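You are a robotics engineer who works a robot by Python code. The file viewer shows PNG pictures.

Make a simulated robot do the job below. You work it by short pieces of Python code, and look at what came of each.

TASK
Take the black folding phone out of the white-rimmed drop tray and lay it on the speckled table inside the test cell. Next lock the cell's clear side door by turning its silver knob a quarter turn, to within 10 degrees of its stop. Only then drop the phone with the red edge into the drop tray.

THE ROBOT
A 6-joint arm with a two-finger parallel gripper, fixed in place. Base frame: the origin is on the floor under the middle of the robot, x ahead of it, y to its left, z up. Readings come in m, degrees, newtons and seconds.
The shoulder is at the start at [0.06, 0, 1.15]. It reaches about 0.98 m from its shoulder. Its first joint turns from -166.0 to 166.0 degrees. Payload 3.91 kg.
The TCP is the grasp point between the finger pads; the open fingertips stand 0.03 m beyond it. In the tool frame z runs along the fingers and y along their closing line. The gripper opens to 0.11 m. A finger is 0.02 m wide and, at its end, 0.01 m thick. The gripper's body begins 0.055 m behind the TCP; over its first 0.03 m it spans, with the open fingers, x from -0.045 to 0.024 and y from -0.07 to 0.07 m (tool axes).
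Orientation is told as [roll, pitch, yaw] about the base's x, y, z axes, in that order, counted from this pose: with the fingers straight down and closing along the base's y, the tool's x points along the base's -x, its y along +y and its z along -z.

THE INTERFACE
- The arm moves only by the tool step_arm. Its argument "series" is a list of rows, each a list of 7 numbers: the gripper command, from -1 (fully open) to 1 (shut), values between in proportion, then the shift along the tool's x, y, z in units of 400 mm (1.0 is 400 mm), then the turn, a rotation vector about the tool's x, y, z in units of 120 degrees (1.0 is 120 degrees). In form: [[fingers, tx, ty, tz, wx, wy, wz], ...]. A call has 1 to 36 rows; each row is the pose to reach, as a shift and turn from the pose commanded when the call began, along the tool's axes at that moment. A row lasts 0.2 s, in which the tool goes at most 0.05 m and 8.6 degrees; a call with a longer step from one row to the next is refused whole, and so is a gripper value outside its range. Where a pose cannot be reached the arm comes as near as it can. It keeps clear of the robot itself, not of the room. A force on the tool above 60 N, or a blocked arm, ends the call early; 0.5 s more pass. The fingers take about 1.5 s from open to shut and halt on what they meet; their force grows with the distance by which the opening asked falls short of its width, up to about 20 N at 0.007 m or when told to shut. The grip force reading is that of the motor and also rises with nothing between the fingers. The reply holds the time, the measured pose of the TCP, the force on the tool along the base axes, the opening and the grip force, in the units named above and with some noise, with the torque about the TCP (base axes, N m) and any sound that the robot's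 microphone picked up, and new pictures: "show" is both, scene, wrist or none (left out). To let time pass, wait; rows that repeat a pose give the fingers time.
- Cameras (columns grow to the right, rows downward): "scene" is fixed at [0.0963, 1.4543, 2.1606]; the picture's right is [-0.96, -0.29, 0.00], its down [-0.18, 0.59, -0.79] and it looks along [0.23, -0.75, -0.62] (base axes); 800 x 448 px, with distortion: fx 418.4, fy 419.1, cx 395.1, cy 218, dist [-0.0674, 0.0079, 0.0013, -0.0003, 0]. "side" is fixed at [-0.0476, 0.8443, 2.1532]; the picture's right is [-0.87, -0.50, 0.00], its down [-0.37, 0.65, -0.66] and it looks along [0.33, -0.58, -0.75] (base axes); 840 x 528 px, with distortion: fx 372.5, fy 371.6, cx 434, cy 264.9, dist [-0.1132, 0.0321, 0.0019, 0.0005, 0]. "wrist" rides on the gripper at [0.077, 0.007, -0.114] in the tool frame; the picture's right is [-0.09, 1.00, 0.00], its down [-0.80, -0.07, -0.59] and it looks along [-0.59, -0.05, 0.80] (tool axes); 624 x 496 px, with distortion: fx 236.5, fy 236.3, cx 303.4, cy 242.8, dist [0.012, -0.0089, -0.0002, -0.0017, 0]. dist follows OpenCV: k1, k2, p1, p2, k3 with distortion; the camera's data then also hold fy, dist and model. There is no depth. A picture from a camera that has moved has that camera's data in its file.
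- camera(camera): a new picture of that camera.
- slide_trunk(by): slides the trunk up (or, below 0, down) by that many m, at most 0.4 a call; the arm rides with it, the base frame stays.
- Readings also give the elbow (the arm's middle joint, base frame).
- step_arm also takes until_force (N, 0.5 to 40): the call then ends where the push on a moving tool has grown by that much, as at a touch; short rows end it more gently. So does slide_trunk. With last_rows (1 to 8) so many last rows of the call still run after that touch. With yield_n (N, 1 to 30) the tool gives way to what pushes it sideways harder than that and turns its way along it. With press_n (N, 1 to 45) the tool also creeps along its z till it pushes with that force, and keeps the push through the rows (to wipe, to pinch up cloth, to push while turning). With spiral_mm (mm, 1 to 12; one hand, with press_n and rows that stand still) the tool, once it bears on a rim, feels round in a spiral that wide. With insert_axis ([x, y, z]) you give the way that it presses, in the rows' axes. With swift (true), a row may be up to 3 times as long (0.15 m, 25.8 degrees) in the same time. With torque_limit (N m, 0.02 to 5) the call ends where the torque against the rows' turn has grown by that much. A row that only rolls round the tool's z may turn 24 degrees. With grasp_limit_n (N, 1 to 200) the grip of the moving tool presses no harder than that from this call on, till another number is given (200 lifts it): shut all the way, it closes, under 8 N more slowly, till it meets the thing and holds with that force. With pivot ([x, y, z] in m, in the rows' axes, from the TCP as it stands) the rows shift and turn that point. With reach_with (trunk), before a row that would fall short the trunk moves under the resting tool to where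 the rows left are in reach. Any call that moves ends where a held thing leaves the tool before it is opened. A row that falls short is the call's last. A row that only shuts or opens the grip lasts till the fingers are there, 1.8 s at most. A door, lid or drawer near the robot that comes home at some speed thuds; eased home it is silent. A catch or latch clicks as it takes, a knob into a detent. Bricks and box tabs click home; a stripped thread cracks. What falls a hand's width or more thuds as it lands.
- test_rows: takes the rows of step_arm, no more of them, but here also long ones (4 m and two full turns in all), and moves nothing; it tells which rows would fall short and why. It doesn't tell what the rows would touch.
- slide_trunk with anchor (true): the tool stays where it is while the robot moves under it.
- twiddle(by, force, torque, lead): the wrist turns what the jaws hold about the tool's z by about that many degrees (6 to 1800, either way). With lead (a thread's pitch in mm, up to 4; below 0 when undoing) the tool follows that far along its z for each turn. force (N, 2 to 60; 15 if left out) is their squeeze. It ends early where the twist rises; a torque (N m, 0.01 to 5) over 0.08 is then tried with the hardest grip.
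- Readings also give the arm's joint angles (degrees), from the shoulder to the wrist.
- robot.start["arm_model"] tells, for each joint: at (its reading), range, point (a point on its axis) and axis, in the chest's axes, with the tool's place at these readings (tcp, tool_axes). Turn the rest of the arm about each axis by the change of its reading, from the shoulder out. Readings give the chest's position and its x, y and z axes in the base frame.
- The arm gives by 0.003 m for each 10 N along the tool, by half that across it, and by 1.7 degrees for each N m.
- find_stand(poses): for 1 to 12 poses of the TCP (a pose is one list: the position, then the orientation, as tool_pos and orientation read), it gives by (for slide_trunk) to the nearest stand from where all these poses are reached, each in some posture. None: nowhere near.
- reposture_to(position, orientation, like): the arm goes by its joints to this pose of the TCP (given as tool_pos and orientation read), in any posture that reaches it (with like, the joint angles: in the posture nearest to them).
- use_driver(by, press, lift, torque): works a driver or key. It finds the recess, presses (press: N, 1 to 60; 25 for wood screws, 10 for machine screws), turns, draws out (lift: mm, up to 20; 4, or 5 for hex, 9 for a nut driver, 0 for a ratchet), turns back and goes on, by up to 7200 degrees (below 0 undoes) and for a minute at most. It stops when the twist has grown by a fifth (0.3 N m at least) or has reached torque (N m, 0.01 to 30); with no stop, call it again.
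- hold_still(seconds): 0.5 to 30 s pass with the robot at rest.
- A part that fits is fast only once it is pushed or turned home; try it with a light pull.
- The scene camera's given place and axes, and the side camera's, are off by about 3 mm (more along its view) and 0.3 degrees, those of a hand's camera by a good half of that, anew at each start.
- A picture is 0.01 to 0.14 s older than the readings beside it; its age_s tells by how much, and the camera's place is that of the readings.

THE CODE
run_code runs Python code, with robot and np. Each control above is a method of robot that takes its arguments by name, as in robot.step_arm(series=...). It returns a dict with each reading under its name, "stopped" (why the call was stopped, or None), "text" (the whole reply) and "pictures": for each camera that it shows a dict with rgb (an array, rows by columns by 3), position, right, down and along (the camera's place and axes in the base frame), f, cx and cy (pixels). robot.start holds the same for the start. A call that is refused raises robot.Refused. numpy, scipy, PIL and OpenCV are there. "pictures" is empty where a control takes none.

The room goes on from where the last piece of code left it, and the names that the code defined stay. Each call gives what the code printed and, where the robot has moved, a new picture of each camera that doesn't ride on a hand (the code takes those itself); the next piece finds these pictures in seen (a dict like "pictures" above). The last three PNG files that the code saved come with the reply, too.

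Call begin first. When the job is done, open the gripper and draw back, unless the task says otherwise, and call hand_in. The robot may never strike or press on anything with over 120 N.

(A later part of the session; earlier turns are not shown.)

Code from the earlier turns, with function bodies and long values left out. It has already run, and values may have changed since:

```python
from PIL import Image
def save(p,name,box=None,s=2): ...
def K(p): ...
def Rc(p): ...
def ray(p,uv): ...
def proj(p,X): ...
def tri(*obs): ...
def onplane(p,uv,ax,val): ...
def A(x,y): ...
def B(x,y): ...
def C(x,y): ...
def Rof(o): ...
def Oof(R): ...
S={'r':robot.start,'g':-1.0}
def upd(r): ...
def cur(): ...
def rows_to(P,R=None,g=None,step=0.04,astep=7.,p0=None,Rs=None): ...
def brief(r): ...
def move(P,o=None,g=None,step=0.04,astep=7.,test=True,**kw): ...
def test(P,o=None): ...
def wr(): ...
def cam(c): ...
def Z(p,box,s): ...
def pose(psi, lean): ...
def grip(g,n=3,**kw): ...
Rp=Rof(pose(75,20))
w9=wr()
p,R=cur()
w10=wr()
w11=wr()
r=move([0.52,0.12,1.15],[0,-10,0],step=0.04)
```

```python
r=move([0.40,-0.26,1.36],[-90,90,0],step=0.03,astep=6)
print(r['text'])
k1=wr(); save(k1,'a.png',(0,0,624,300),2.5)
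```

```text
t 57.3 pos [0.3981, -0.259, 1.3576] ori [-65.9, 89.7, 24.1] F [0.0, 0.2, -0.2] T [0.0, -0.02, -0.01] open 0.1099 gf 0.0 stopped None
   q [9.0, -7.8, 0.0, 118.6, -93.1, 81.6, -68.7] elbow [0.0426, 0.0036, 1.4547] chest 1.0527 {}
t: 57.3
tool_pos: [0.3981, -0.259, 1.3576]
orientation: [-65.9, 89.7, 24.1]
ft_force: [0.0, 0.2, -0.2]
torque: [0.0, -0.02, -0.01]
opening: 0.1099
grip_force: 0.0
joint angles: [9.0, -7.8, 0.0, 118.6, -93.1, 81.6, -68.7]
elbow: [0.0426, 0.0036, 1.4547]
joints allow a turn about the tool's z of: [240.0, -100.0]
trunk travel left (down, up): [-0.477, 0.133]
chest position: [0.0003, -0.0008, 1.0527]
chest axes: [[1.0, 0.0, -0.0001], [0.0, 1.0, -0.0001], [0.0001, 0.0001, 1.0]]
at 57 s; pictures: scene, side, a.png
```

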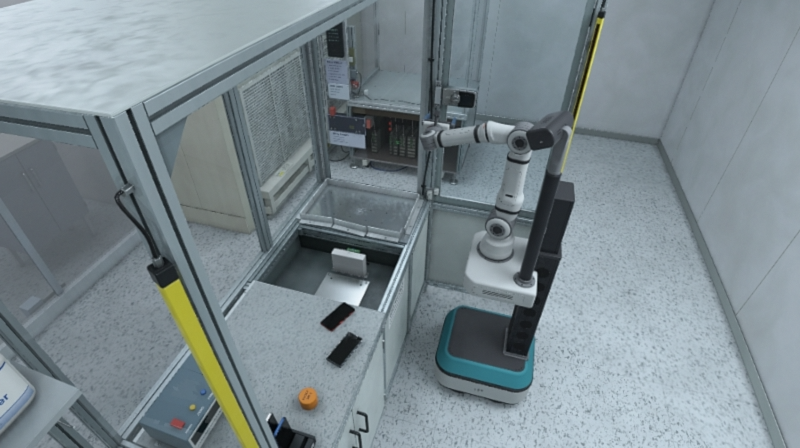

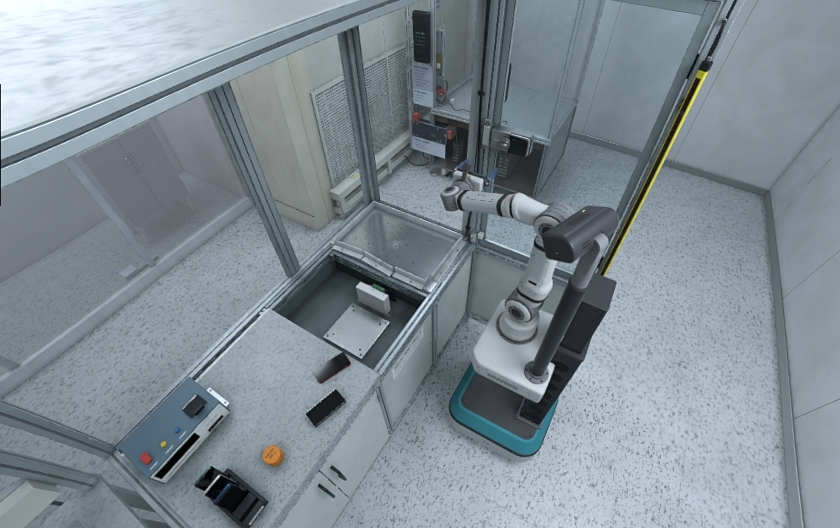

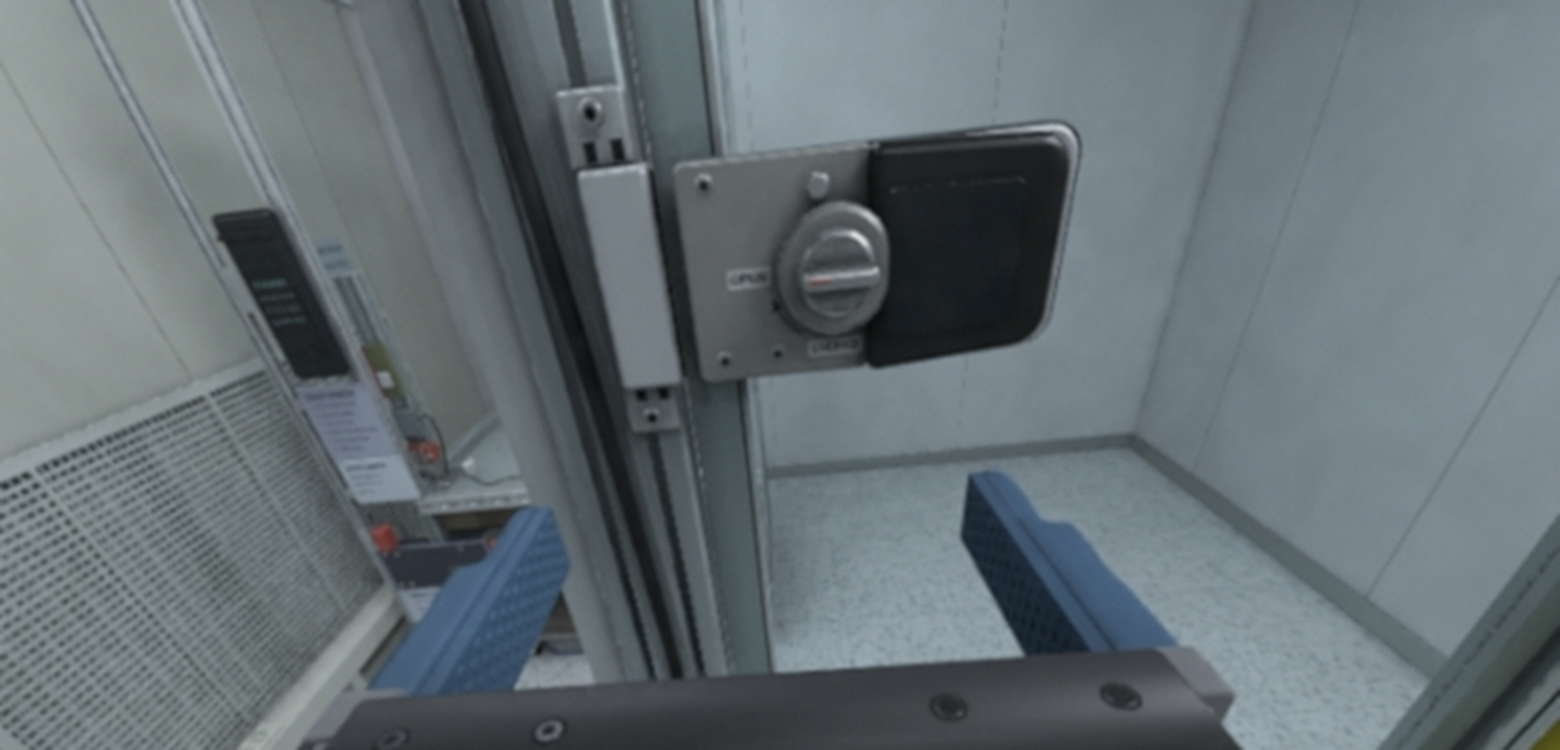

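```python
r=move([0.372,-0.36,1.375],[-90,90,0],step=0.02)
k2=wr(); save(k2,'a.png',(180,20,440,220),5)
r=move([0.372,-0.34,1.385],[-90,0,0],step=0.02,astep=7)
k3=wr(); save(k3,'b.png',(180,20,440,220),5)
save(k1,'c.png',(220,30,440,180),6)
```

```text
t 59.0 pos [0.3723, -0.3607, 1.3746] ori [53.5, 89.9, 143.4] F [0.1, 0.4, 1.6] T [-0.02, 0.03, 0.0] open 0.1099 gf 0.1 stopped None
   q [26.3, -7.4, 0.0, 115.5, -98.6, 65.2, -70.1] elbow [0.0491, 0.006, 1.453] chest 1.0527 {}
t 62.0 pos [0.3713, -0.3374, 1.3867] ori [-90.0, 0.1, 0.1] F [-0.2, 0.9, 0.0] T [0.0, 0.03, 0.01] open 0.1099 gf 0.0 stopped None
   q [23.2, -9.2, 0.0, 115.5, -96.9, 67.8, 17.5] elbow [0.0325, 0.0092, 1.4542] chest 1.0527 {}
at 62 s; pictures: scene, side, a.png, b.png, c.png
```

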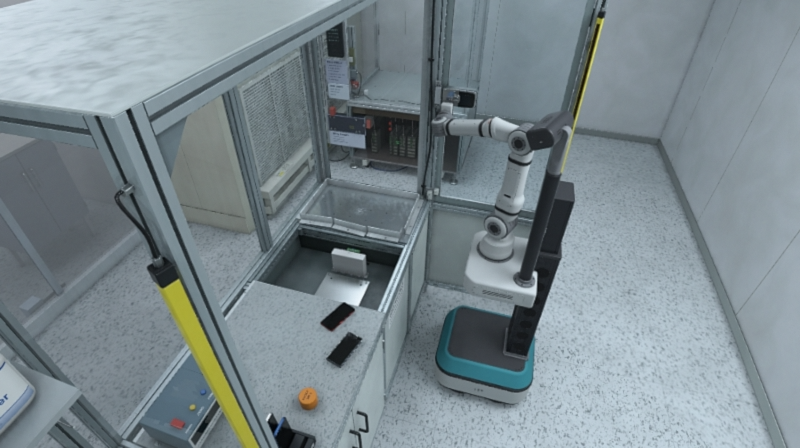

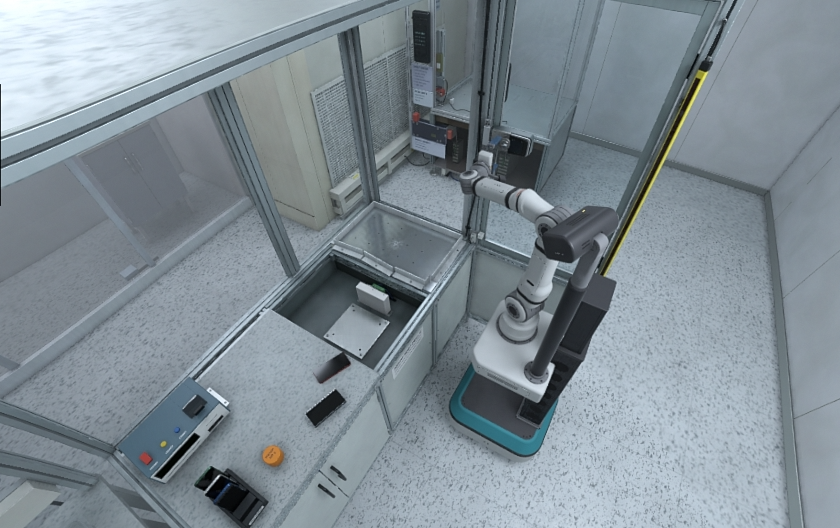

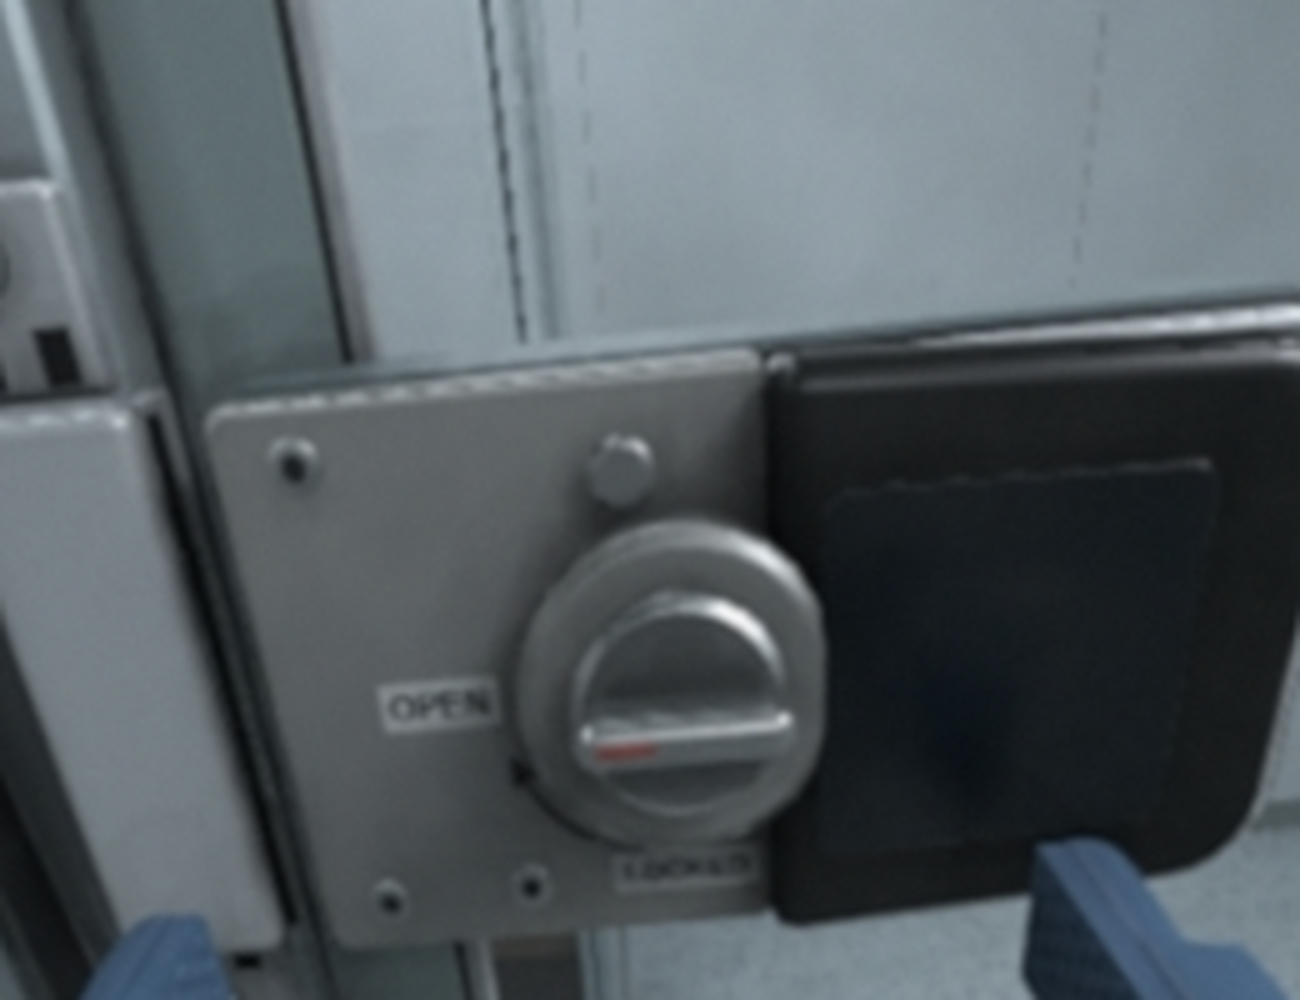

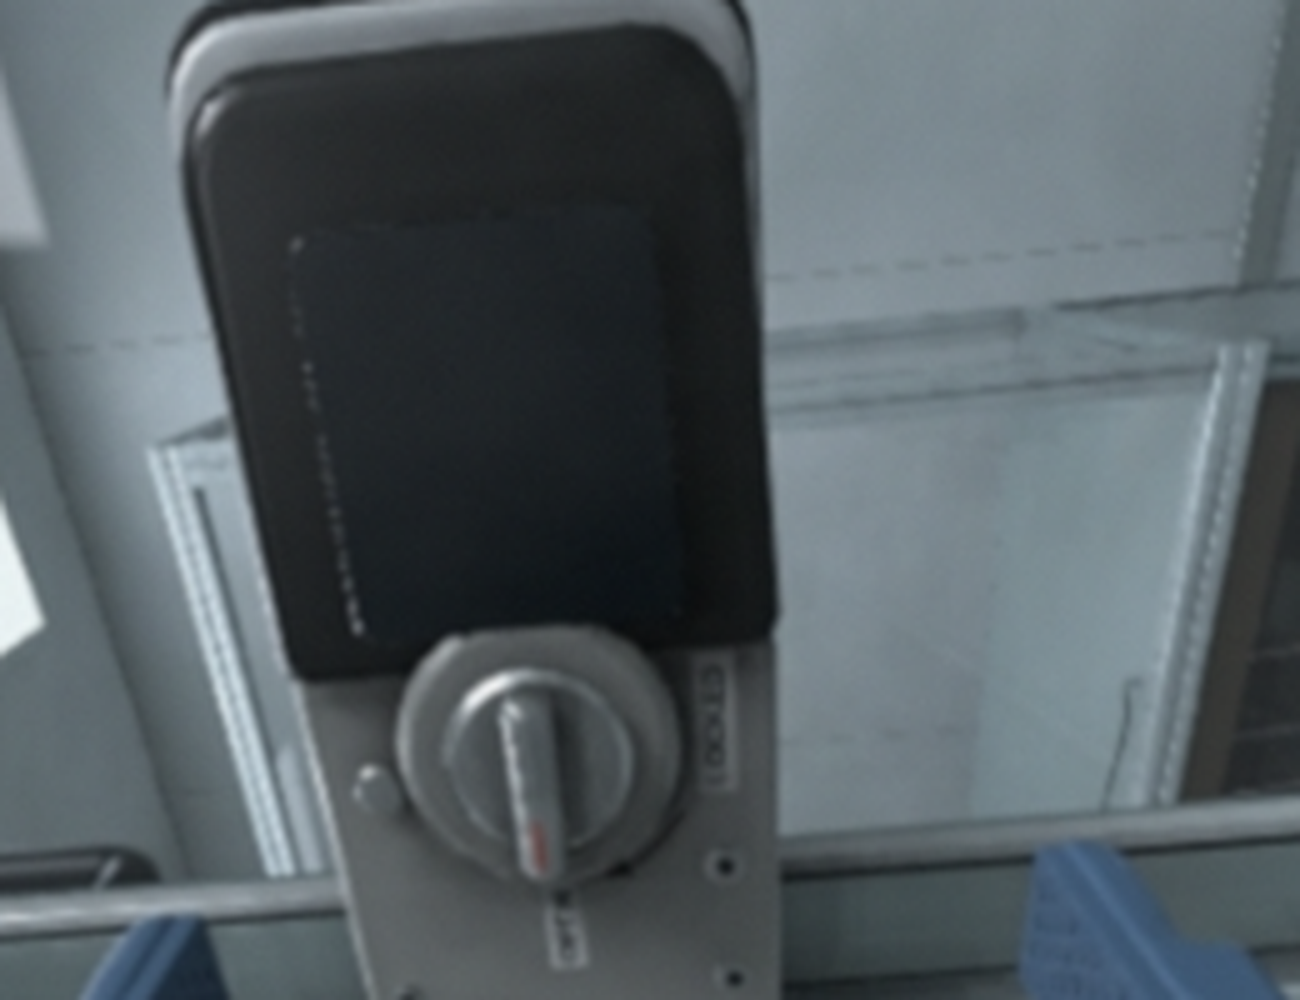

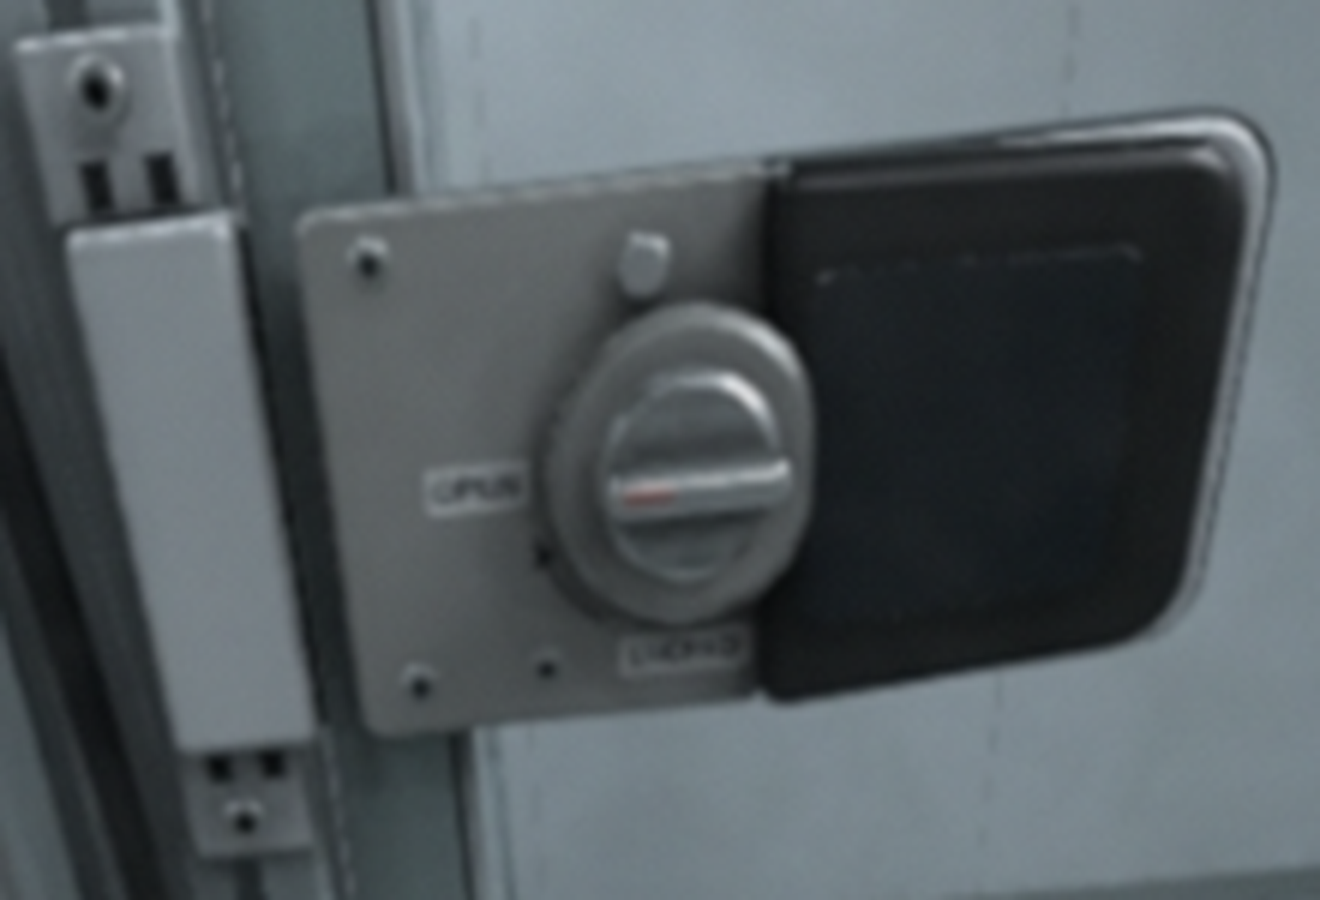

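```python
a=Z(k2,(180,20),5); b=Z(k3,(180,20),5); c=Z(k1,(220,30),6)
print('red',tri(a(627,752),b(540,846),c(648,497)))
print('red in end',tri(a(657,750),b(537,822),c(674,495)))
print('ridge L',tri(a(579,753),b(543,882),c(609,497)))
print('ridge R',tri(a(795,738),b(528,708),c(792,484)))
print('screw1',tri(a(532,886),b(724,865),c(546,668)))
print('screw2',tri(a(392,900),b(734,977),c(419,684)))
print('screw3',tri(a(293,465),b(406,995),c(368,263)))
print('btn',tri(a(620,475),b(376,793),c(643,268)))
print('OPEN',tri(a(439,705),b(566,935),c(476,490)))
print('LOCKED',tri(a(688,869),b(716,726),c(685,652)))
print('black corner',tri(a(785,922),b(778,628),c(770,700)))
print('disc centre',tri(a(683,711),b(541,765),c(695,480)))
for nm,p,uv in [('k2',k2,a(683,711)[1]),('k3',k3,b(541,765)[1])]:
    print(nm,p['position'])
```

```text
red (array([ 0.3693, -0.399 ,  1.3986]), [0.001, 0.0001, 0.0011])
red in end (array([ 0.3653, -0.3988,  1.3985]), [0.0009, 0.0001, 0.001])
ridge L (array([ 0.3756, -0.3993,  1.3989]), [0.001, 0.0002, 0.0011])
ridge R (array([ 0.3473, -0.3985,  1.3982]), [0.0006, 0.0007, 0.0009])
screw1 (array([ 0.3873, -0.4254,  1.3683]), [0.0009, 0.0002, 0.001])
screw2 (array([ 0.4113, -0.4266,  1.3673]), [0.0011, 0.0001, 0.0012])
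screw3 (array([ 0.4114, -0.4285,  1.4319]), [0.0012, 0.0005, 0.001])
btn (array([ 0.3673, -0.4218,  1.4276]), [0.0009, 0.0004, 0.0009])
OPEN (array([ 0.3973, -0.4234,  1.3989]), [0.0009, 0.0006, 0.0008])
LOCKED (array([ 0.3615, -0.425 ,  1.369 ]), [0.0007, 0.0001, 0.0008])
black corner (array([ 0.346 , -0.423 ,  1.3591]), [0.0007, 0.0005, 0.0011])
disc centre (array([ 0.361 , -0.4125,  1.3984]), [0.0004, 0.0004, 0.0006])
k2 [ 0.3653 -0.2457  1.4519]
k3 [ 0.2941 -0.2247  1.3797]
at 62 s; pictures: none, as the robot has not moved
```

```python
KN=np.array([0.3615,-0.399,1.3985])
r=move([KN[0],-0.345,KN[2]],[-90,-90,0],step=0.02,astep=7)
k4=wr(); P4=cur()
r=move([KN[0],-0.345,KN[2]],[-90,0,0],step=0.02,astep=7)
k5=wr(); P5=cur()
r=move([KN[0],-0.345,KN[2]],[-90,90,0],step=0.02,astep=7)
k6=wr(); P6=cur()
bx=(240,110,360,230)
ims=[Image.fromarray(k['rgb']).crop(bx).resize((840,840),Image.BICUBIC) for k in (k4,k5,k6)]
for im,n in zip(ims,'abc'): im.save(n+'.png')
for k in (k4,k5,k6): print((proj(k,[KN,[0.3693,-0.399,1.3986],[0.3873,-0.4254,1.3683]])-bx[:2]+.5)*7)
```

```text
t 65.1 pos [0.3632, -0.3467, 1.3958] ori [81.0, -89.7, -171.2] F [0.3, 0.2, 0.1] T [-0.02, -0.02, -0.01] open 0.1099 gf 0.0 stopped None
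   q [25.0, -10.2, 0.0, 114.7, -96.6, 66.0, 106.1] elbow [0.0278, 0.0125, 1.4511] chest 1.0527 {}
t 68.5 pos [0.3604, -0.3444, 1.3991] ori [-90.0, 0.1, 0.0] F [-1.3, 0.4, 0.3] T [-0.03, -0.01, 0.02] open 0.1099 gf 0.1 stopped None
   q [24.9, -10.6, 0.0, 114.7, -96.5, 65.9, 15.3] elbow [0.0267, 0.015, 1.4525] chest 1.0527 {}
t 71.6 pos [0.3613, -0.3462, 1.3996] ori [131.7, 89.8, -138.4] F [0.5, 0.0, -0.8] T [-0.03, 0.02, 0.0] open 0.1099 gf 0.1 stopped None
   q [25.0, -10.5, 0.0, 114.7, -96.7, 65.9, -74.4] elbow [0.0275, 0.0155, 1.4545] chest 1.0527 {}
[[435.33260742 602.77222652]
 [506.98019553 597.66321403]
 [644.76117624 225.2765497 ]]
[[460.20626253 592.93740259]
 [464.88914047 656.73270643]
 [703.82394164 670.73505724]]
[[440.33685042 593.74062931]
 [369.36296244 598.3961144 ]
 [268.54390352 733.02835531]]
at 72 s; pictures: scene, side, a.png, b.png, c.png
```

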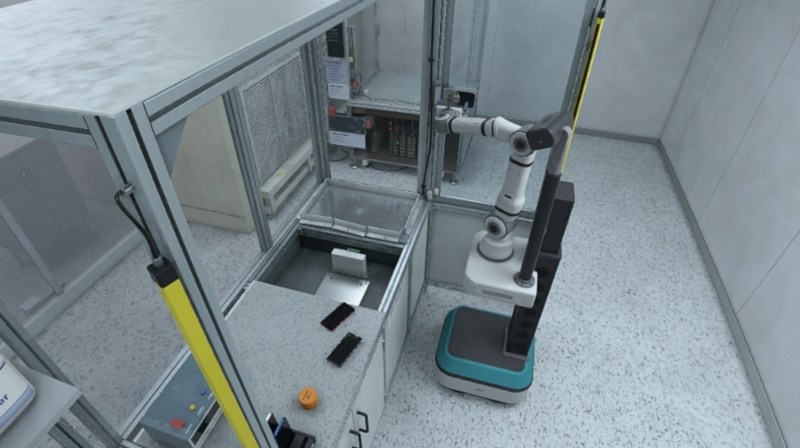

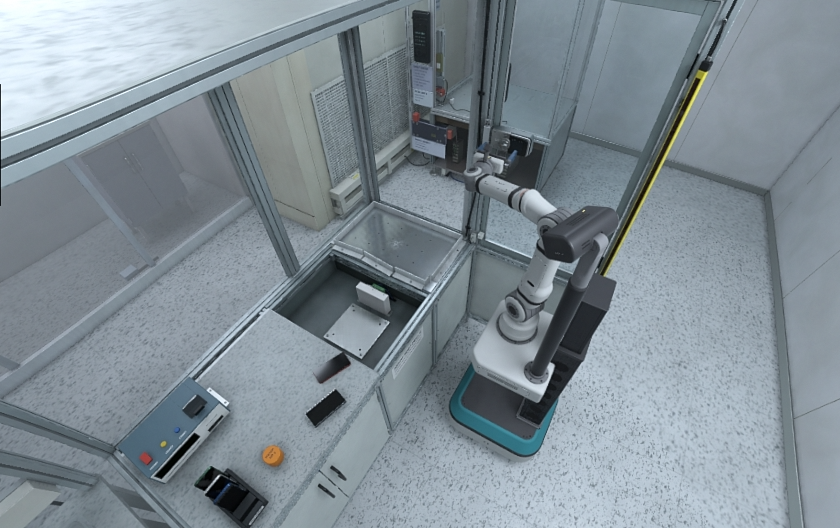

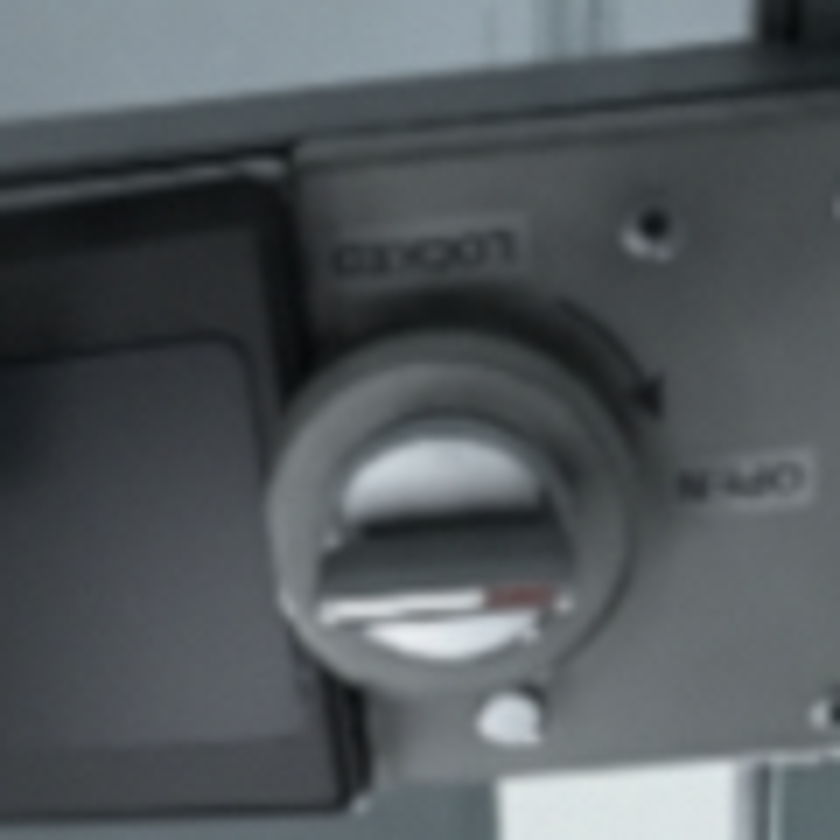

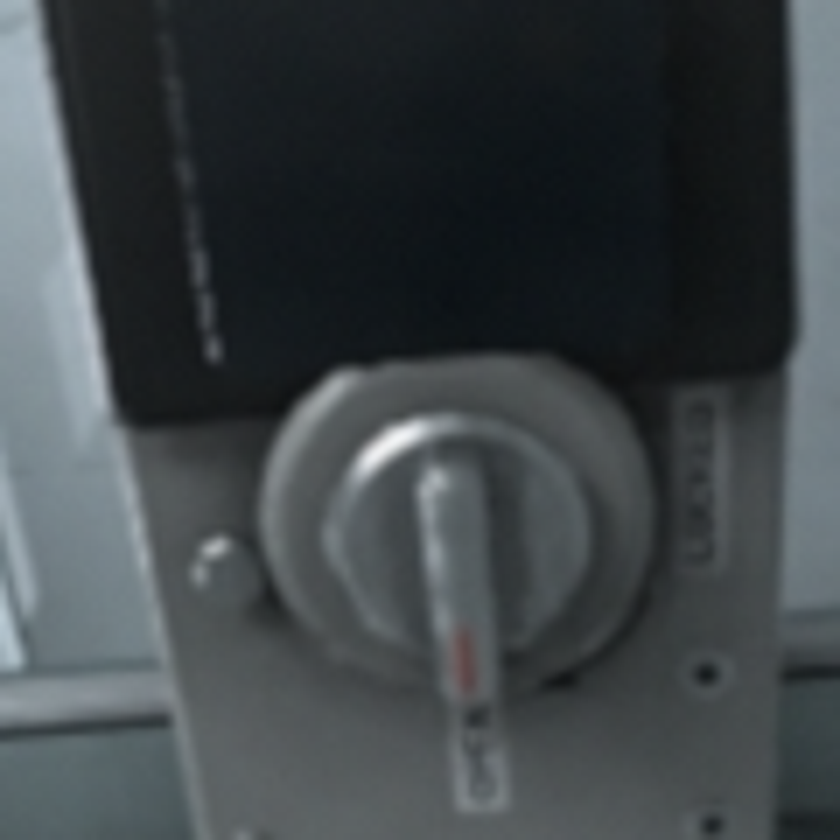

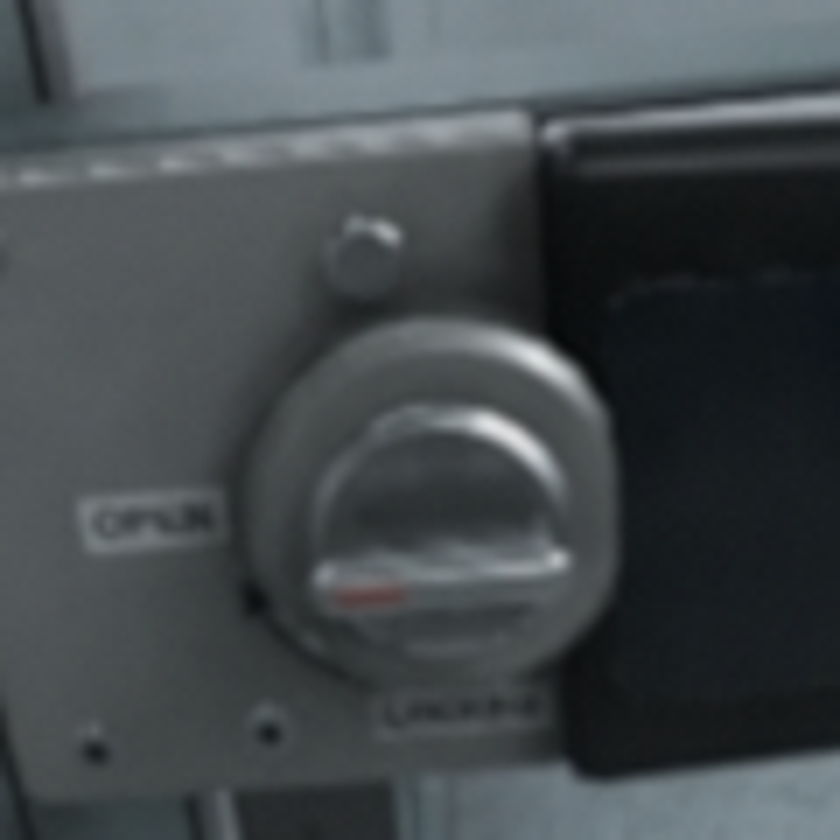

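```python
a=Z(k4,bx,7); b=Z(k5,bx,7); c=Z(k6,bx,7)
print('red',tri(a(520,598),b(465,660),c(370,597)), tri(a(520,598),c(370,597)))
print('ridge mid',tri(a(446,603),c(442,592)))
print('ridge L',tri(a(572,594),c(313,600)),'R',tri(a(319,611),c(571,585)))
print('screw',tri(a(654,226),b(707,674),c(269,733)))
print('disc top/bottom',tri(a(440,436),c(445,655)),tri(a(445,660),c(440,412)))
save(k1,'a.png',(190,0,460,200),5)
save(k6,'b.png',(110,0,560,260),3)
save(k4,'c.png',(110,0,560,260),3)
```

```text
red (array([ 0.3699, -0.3991,  1.3987]), [0.0008, 0.0001, 0.0008]) (array([ 0.37  , -0.399 ,  1.3988]), [0.0008, 0.0008])
ridge mid (array([ 0.362 , -0.3991,  1.3987]), [0.0007, 0.0007])
ridge L (array([ 0.3759, -0.3991,  1.3989]), [0.0005, 0.0005]) R (array([ 0.348 , -0.399 ,  1.3984]), [0.0008, 0.0008])
screw (array([ 0.3877, -0.4251,  1.3682]), [0.0006, 0.0003, 0.0006])
disc top/bottom (array([ 0.3627, -0.4116,  1.3847]), [0.0006, 0.0006]) (array([ 0.3607, -0.4142,  1.4133]), [0.0005, 0.0005])
at 72 s; pictures: a.png, b.png, c.png
```

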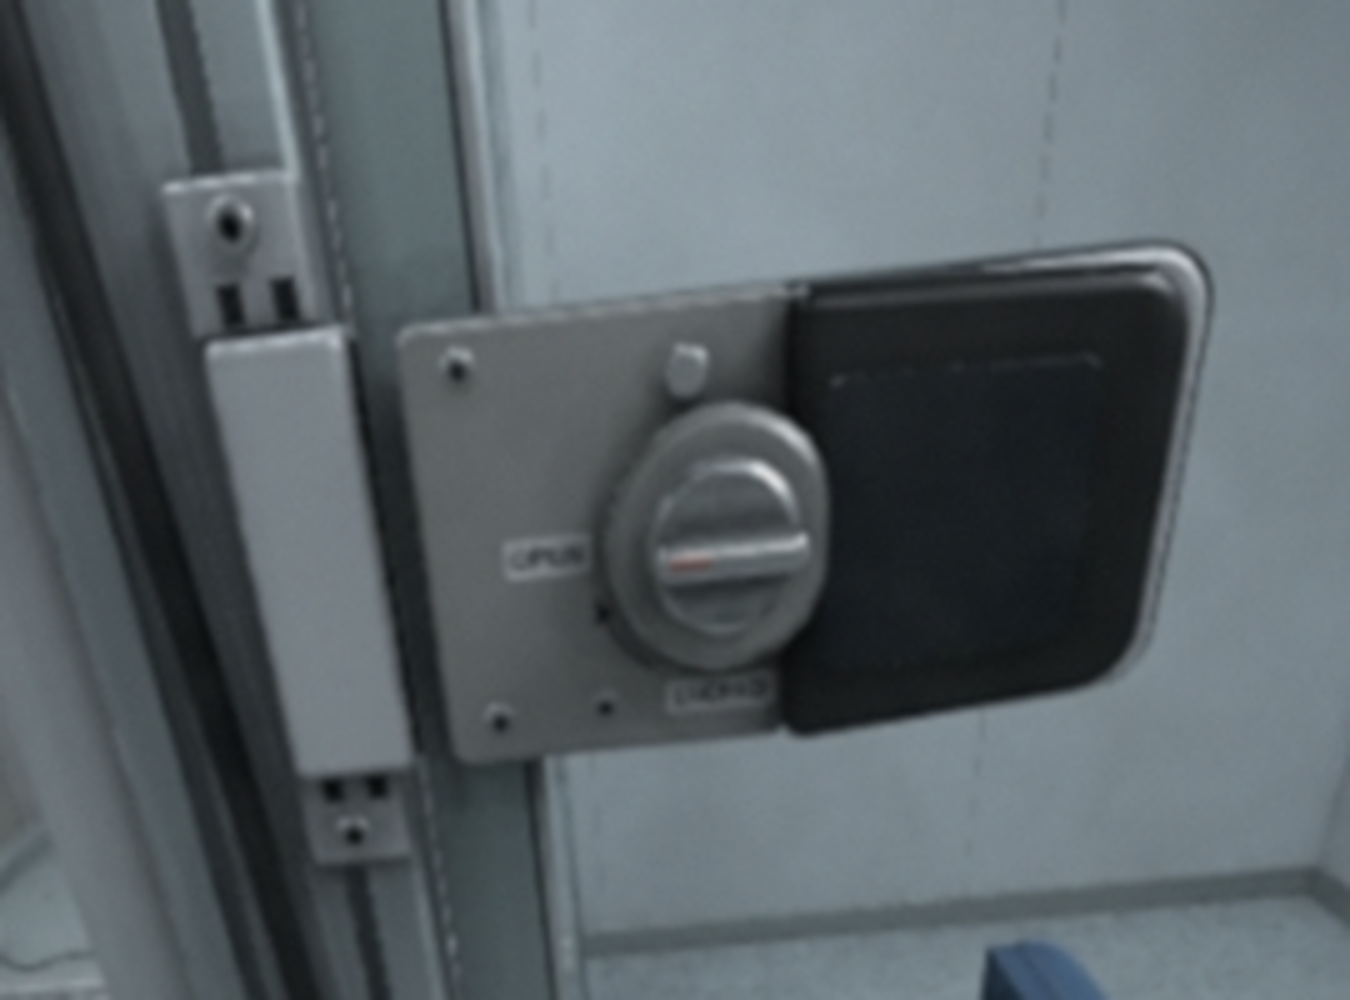

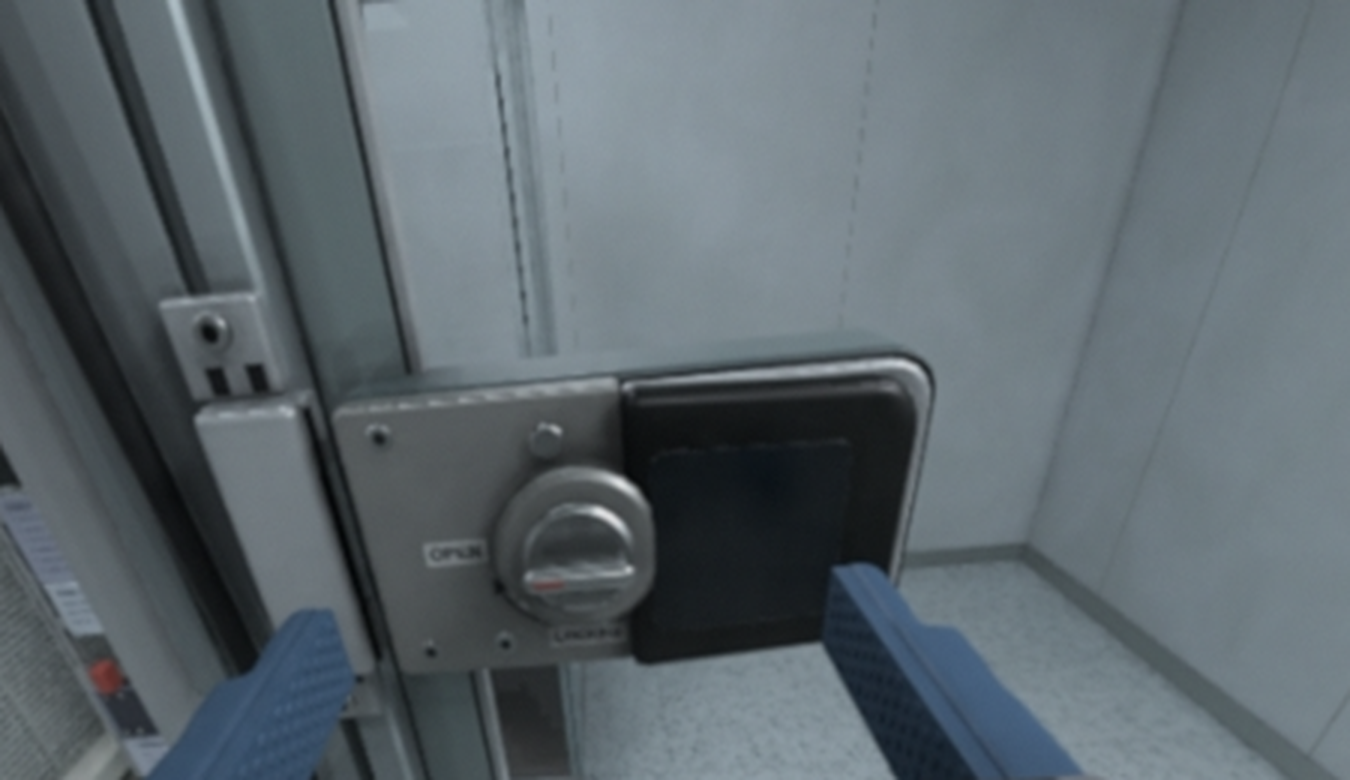

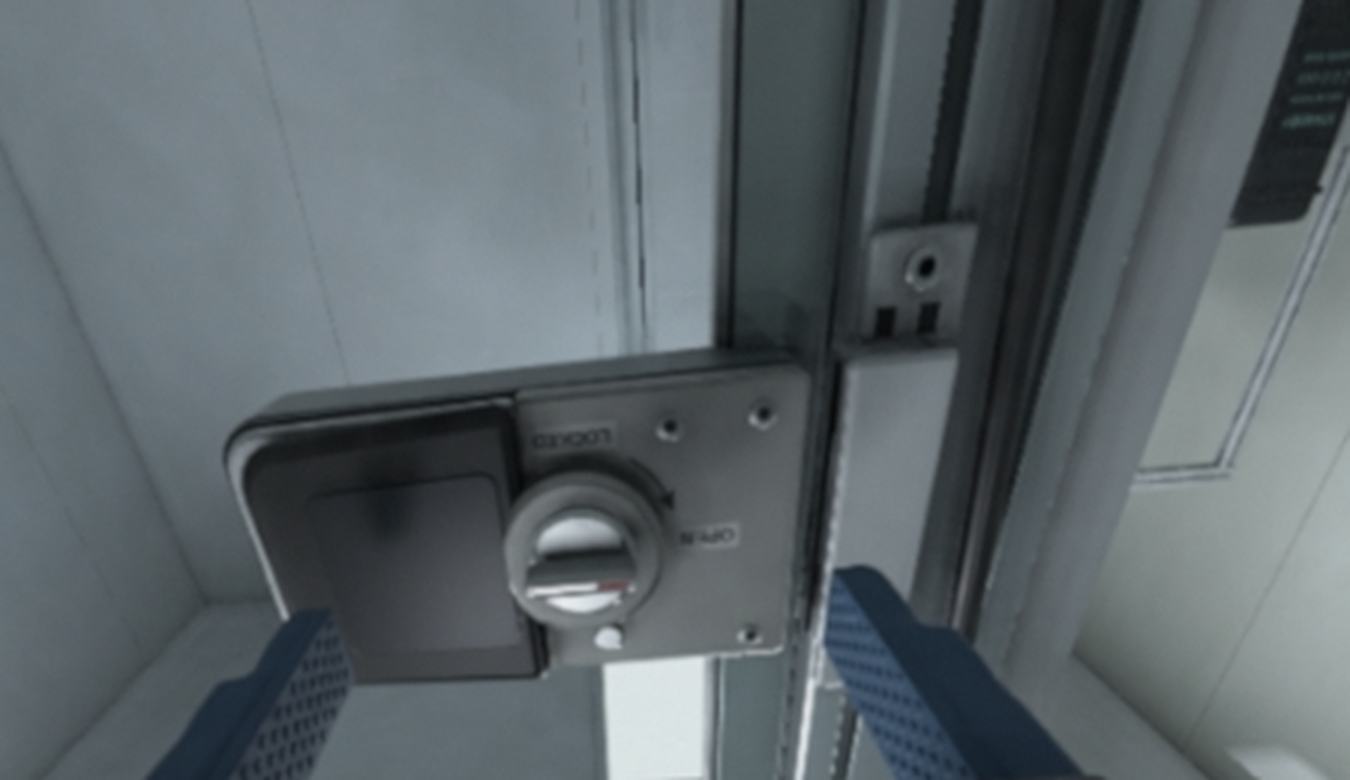

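```python
KN=np.array([0.362,-0.399,1.3987]); Rk=Rof([-90,0,0])
r=move([KN[0],-0.350,KN[2]],Rk,g=0.49,step=0.02,astep=7)
r=move([KN[0],-0.360,KN[2]],Rk,step=0.004)
r=upd(robot.hold_still(seconds=0.6)); brief(r)
r=move([KN[0],-0.3785,KN[2]],Rk,step=0.002,until_force=3)
r=upd(robot.hold_still(seconds=0.6)); brief(r)
k7=wr(); save(k7,'a.png',(220,110,400,280),6)
```

```text
t 74.5 pos [0.3623, -0.3497, 1.3968] ori [-90.1, -0.3, 0.0] F [0.1, 0.2, 0.1] T [-0.05, 0.01, 0.03] open 0.0283 gf 0.0 stopped None
   q [25.5, -10.1, 0.0, 114.6, -96.9, 65.4, 16.4] elbow [0.0316, 0.0136, 1.4527] chest 1.0527 {}
t 75.4 pos [0.3606, -0.3595, 1.3987] ori [-89.7, 0.4, 0.0] F [0.3, 0.4, 0.8] T [0.0, -0.04, 0.0] open 0.0283 gf 0.0 stopped None
   q [27.2, -9.6, 0.0, 113.5, -96.8, 63.6, 15.1] elbow [0.033, 0.0139, 1.4534] chest 1.0527 {}
t 76.0 pos [0.3608, -0.3591, 1.3986] ori [-89.7, 0.4, 0.0] F [0.4, -0.7, -0.4] T [-0.06, 0.0, 0.01] open 0.0283 gf 0.0 stopped None
   q [27.2, -9.6, 0.0, 113.6, -96.8, 63.6, 15.1] elbow [0.033, 0.0139, 1.4534] chest 1.0527 {}
t 78.4 pos [0.3628, -0.3791, 1.3979] ori [-90.0, -0.2, 0.1] F [0.7, -0.3, 0.3] T [-0.02, 0.0, 0.01] open 0.0283 gf 0.0 stopped None
   q [29.8, -8.1, 0.0, 112.3, -98.1, 61.2, 16.6] elbow [0.0424, 0.0108, 1.4547] chest 1.0527 {}
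t 79.0 pos [0.3626, -0.3789, 1.3978] ori [-90.0, -0.2, 0.0] F [-1.1, -0.2, 0.8] T [-0.01, -0.01, 0.0] open 0.0283 gf 0.0 stopped None
   q [29.8, -8.1, 0.0, 112.4, -98.1, 61.2, 16.6] elbow [0.0424, 0.0108, 1.4547] chest 1.0527 {}
at 79 s; pictures: scene, side, a.png
```

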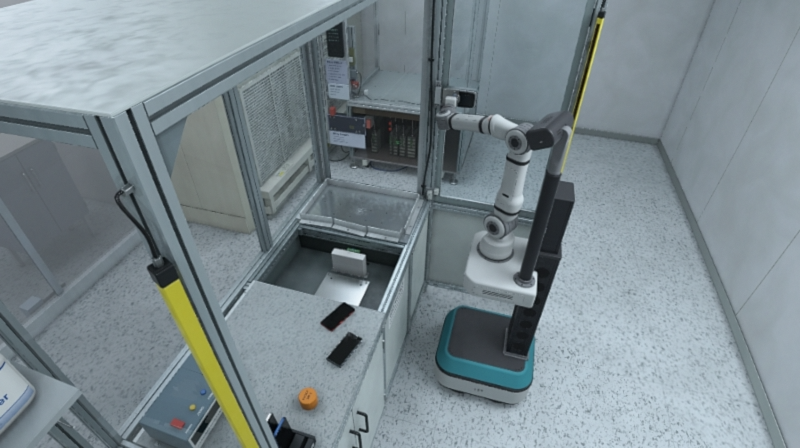

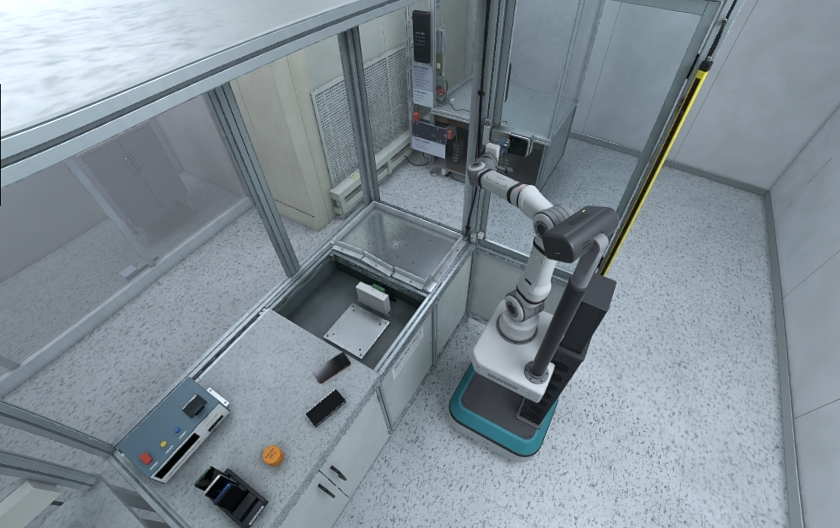

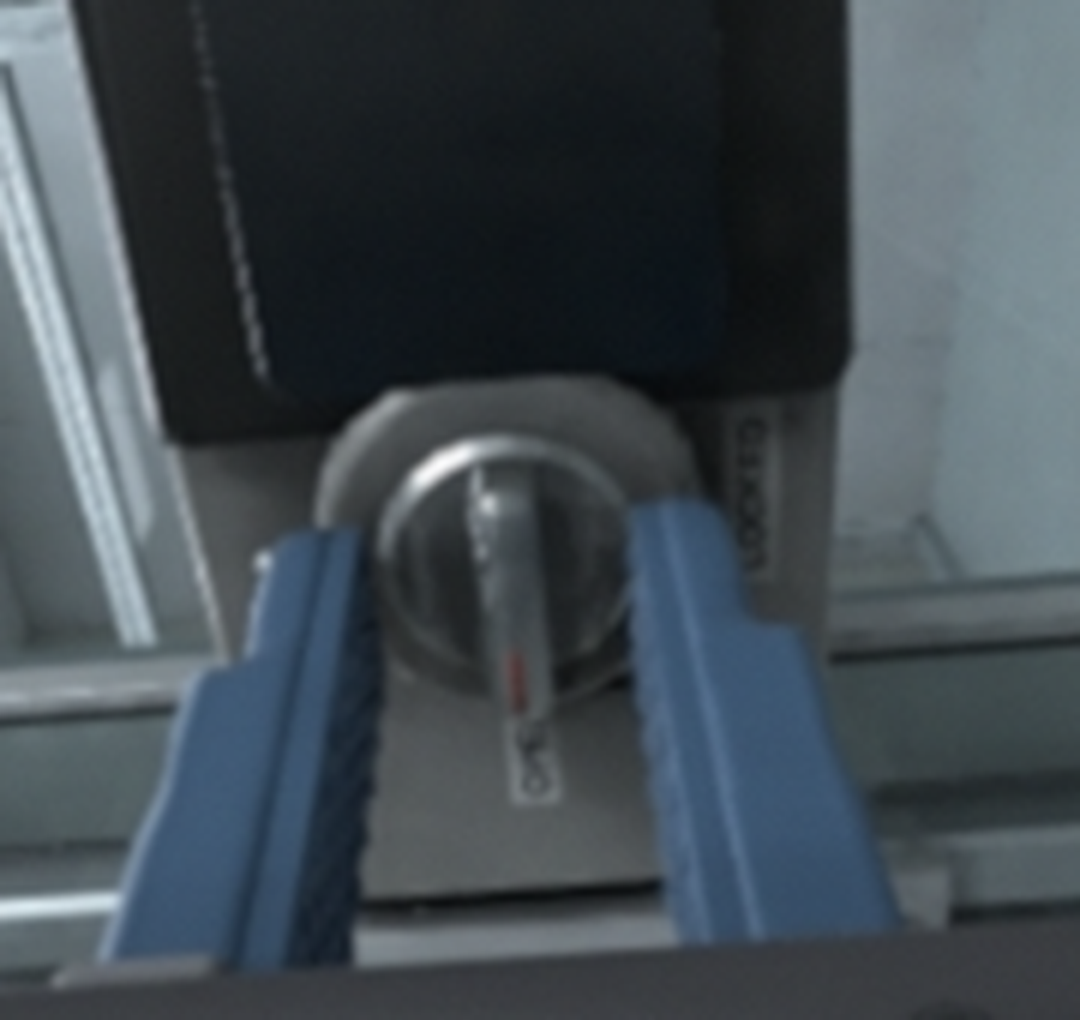

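```python
r=upd(robot.step_arm(series=[[g,0,0,0,0,0,0] for g in [0.6,0.7,0.8,0.9,1,1,1]])); S['g']=1.; brief(r)
r=upd(robot.hold_still(seconds=1)); brief(r)
k8=wr(); save(k8,'a.png',(220,110,400,280),6)
```

```text
t 86.2 pos [0.3631, -0.3793, 1.3975] ori [-89.7, 0.1, 0.0] F [-2.1, 1.2, -9.3] T [0.24, 0.01, -0.07] open 0.0071 gf 5.0 stopped None
   q [29.8, -8.1, 0.0, 112.2, -97.7, 61.1, 16.1] elbow [0.0424, 0.0108, 1.4547] chest 1.0526 {}
t 87.3 pos [0.3631, -0.3795, 1.3974] ori [-89.7, 0.1, 0.0] F [-1.4, 0.8, -6.6] T [0.3, 0.04, -0.04] open 0.0066 gf 20.6 stopped None
   q [29.8, -8.1, 0.0, 112.3, -97.7, 61.1, 16.1] elbow [0.0424, 0.0108, 1.4547] chest 1.0526 {}
at 87 s; pictures: scene, side, a.png
```

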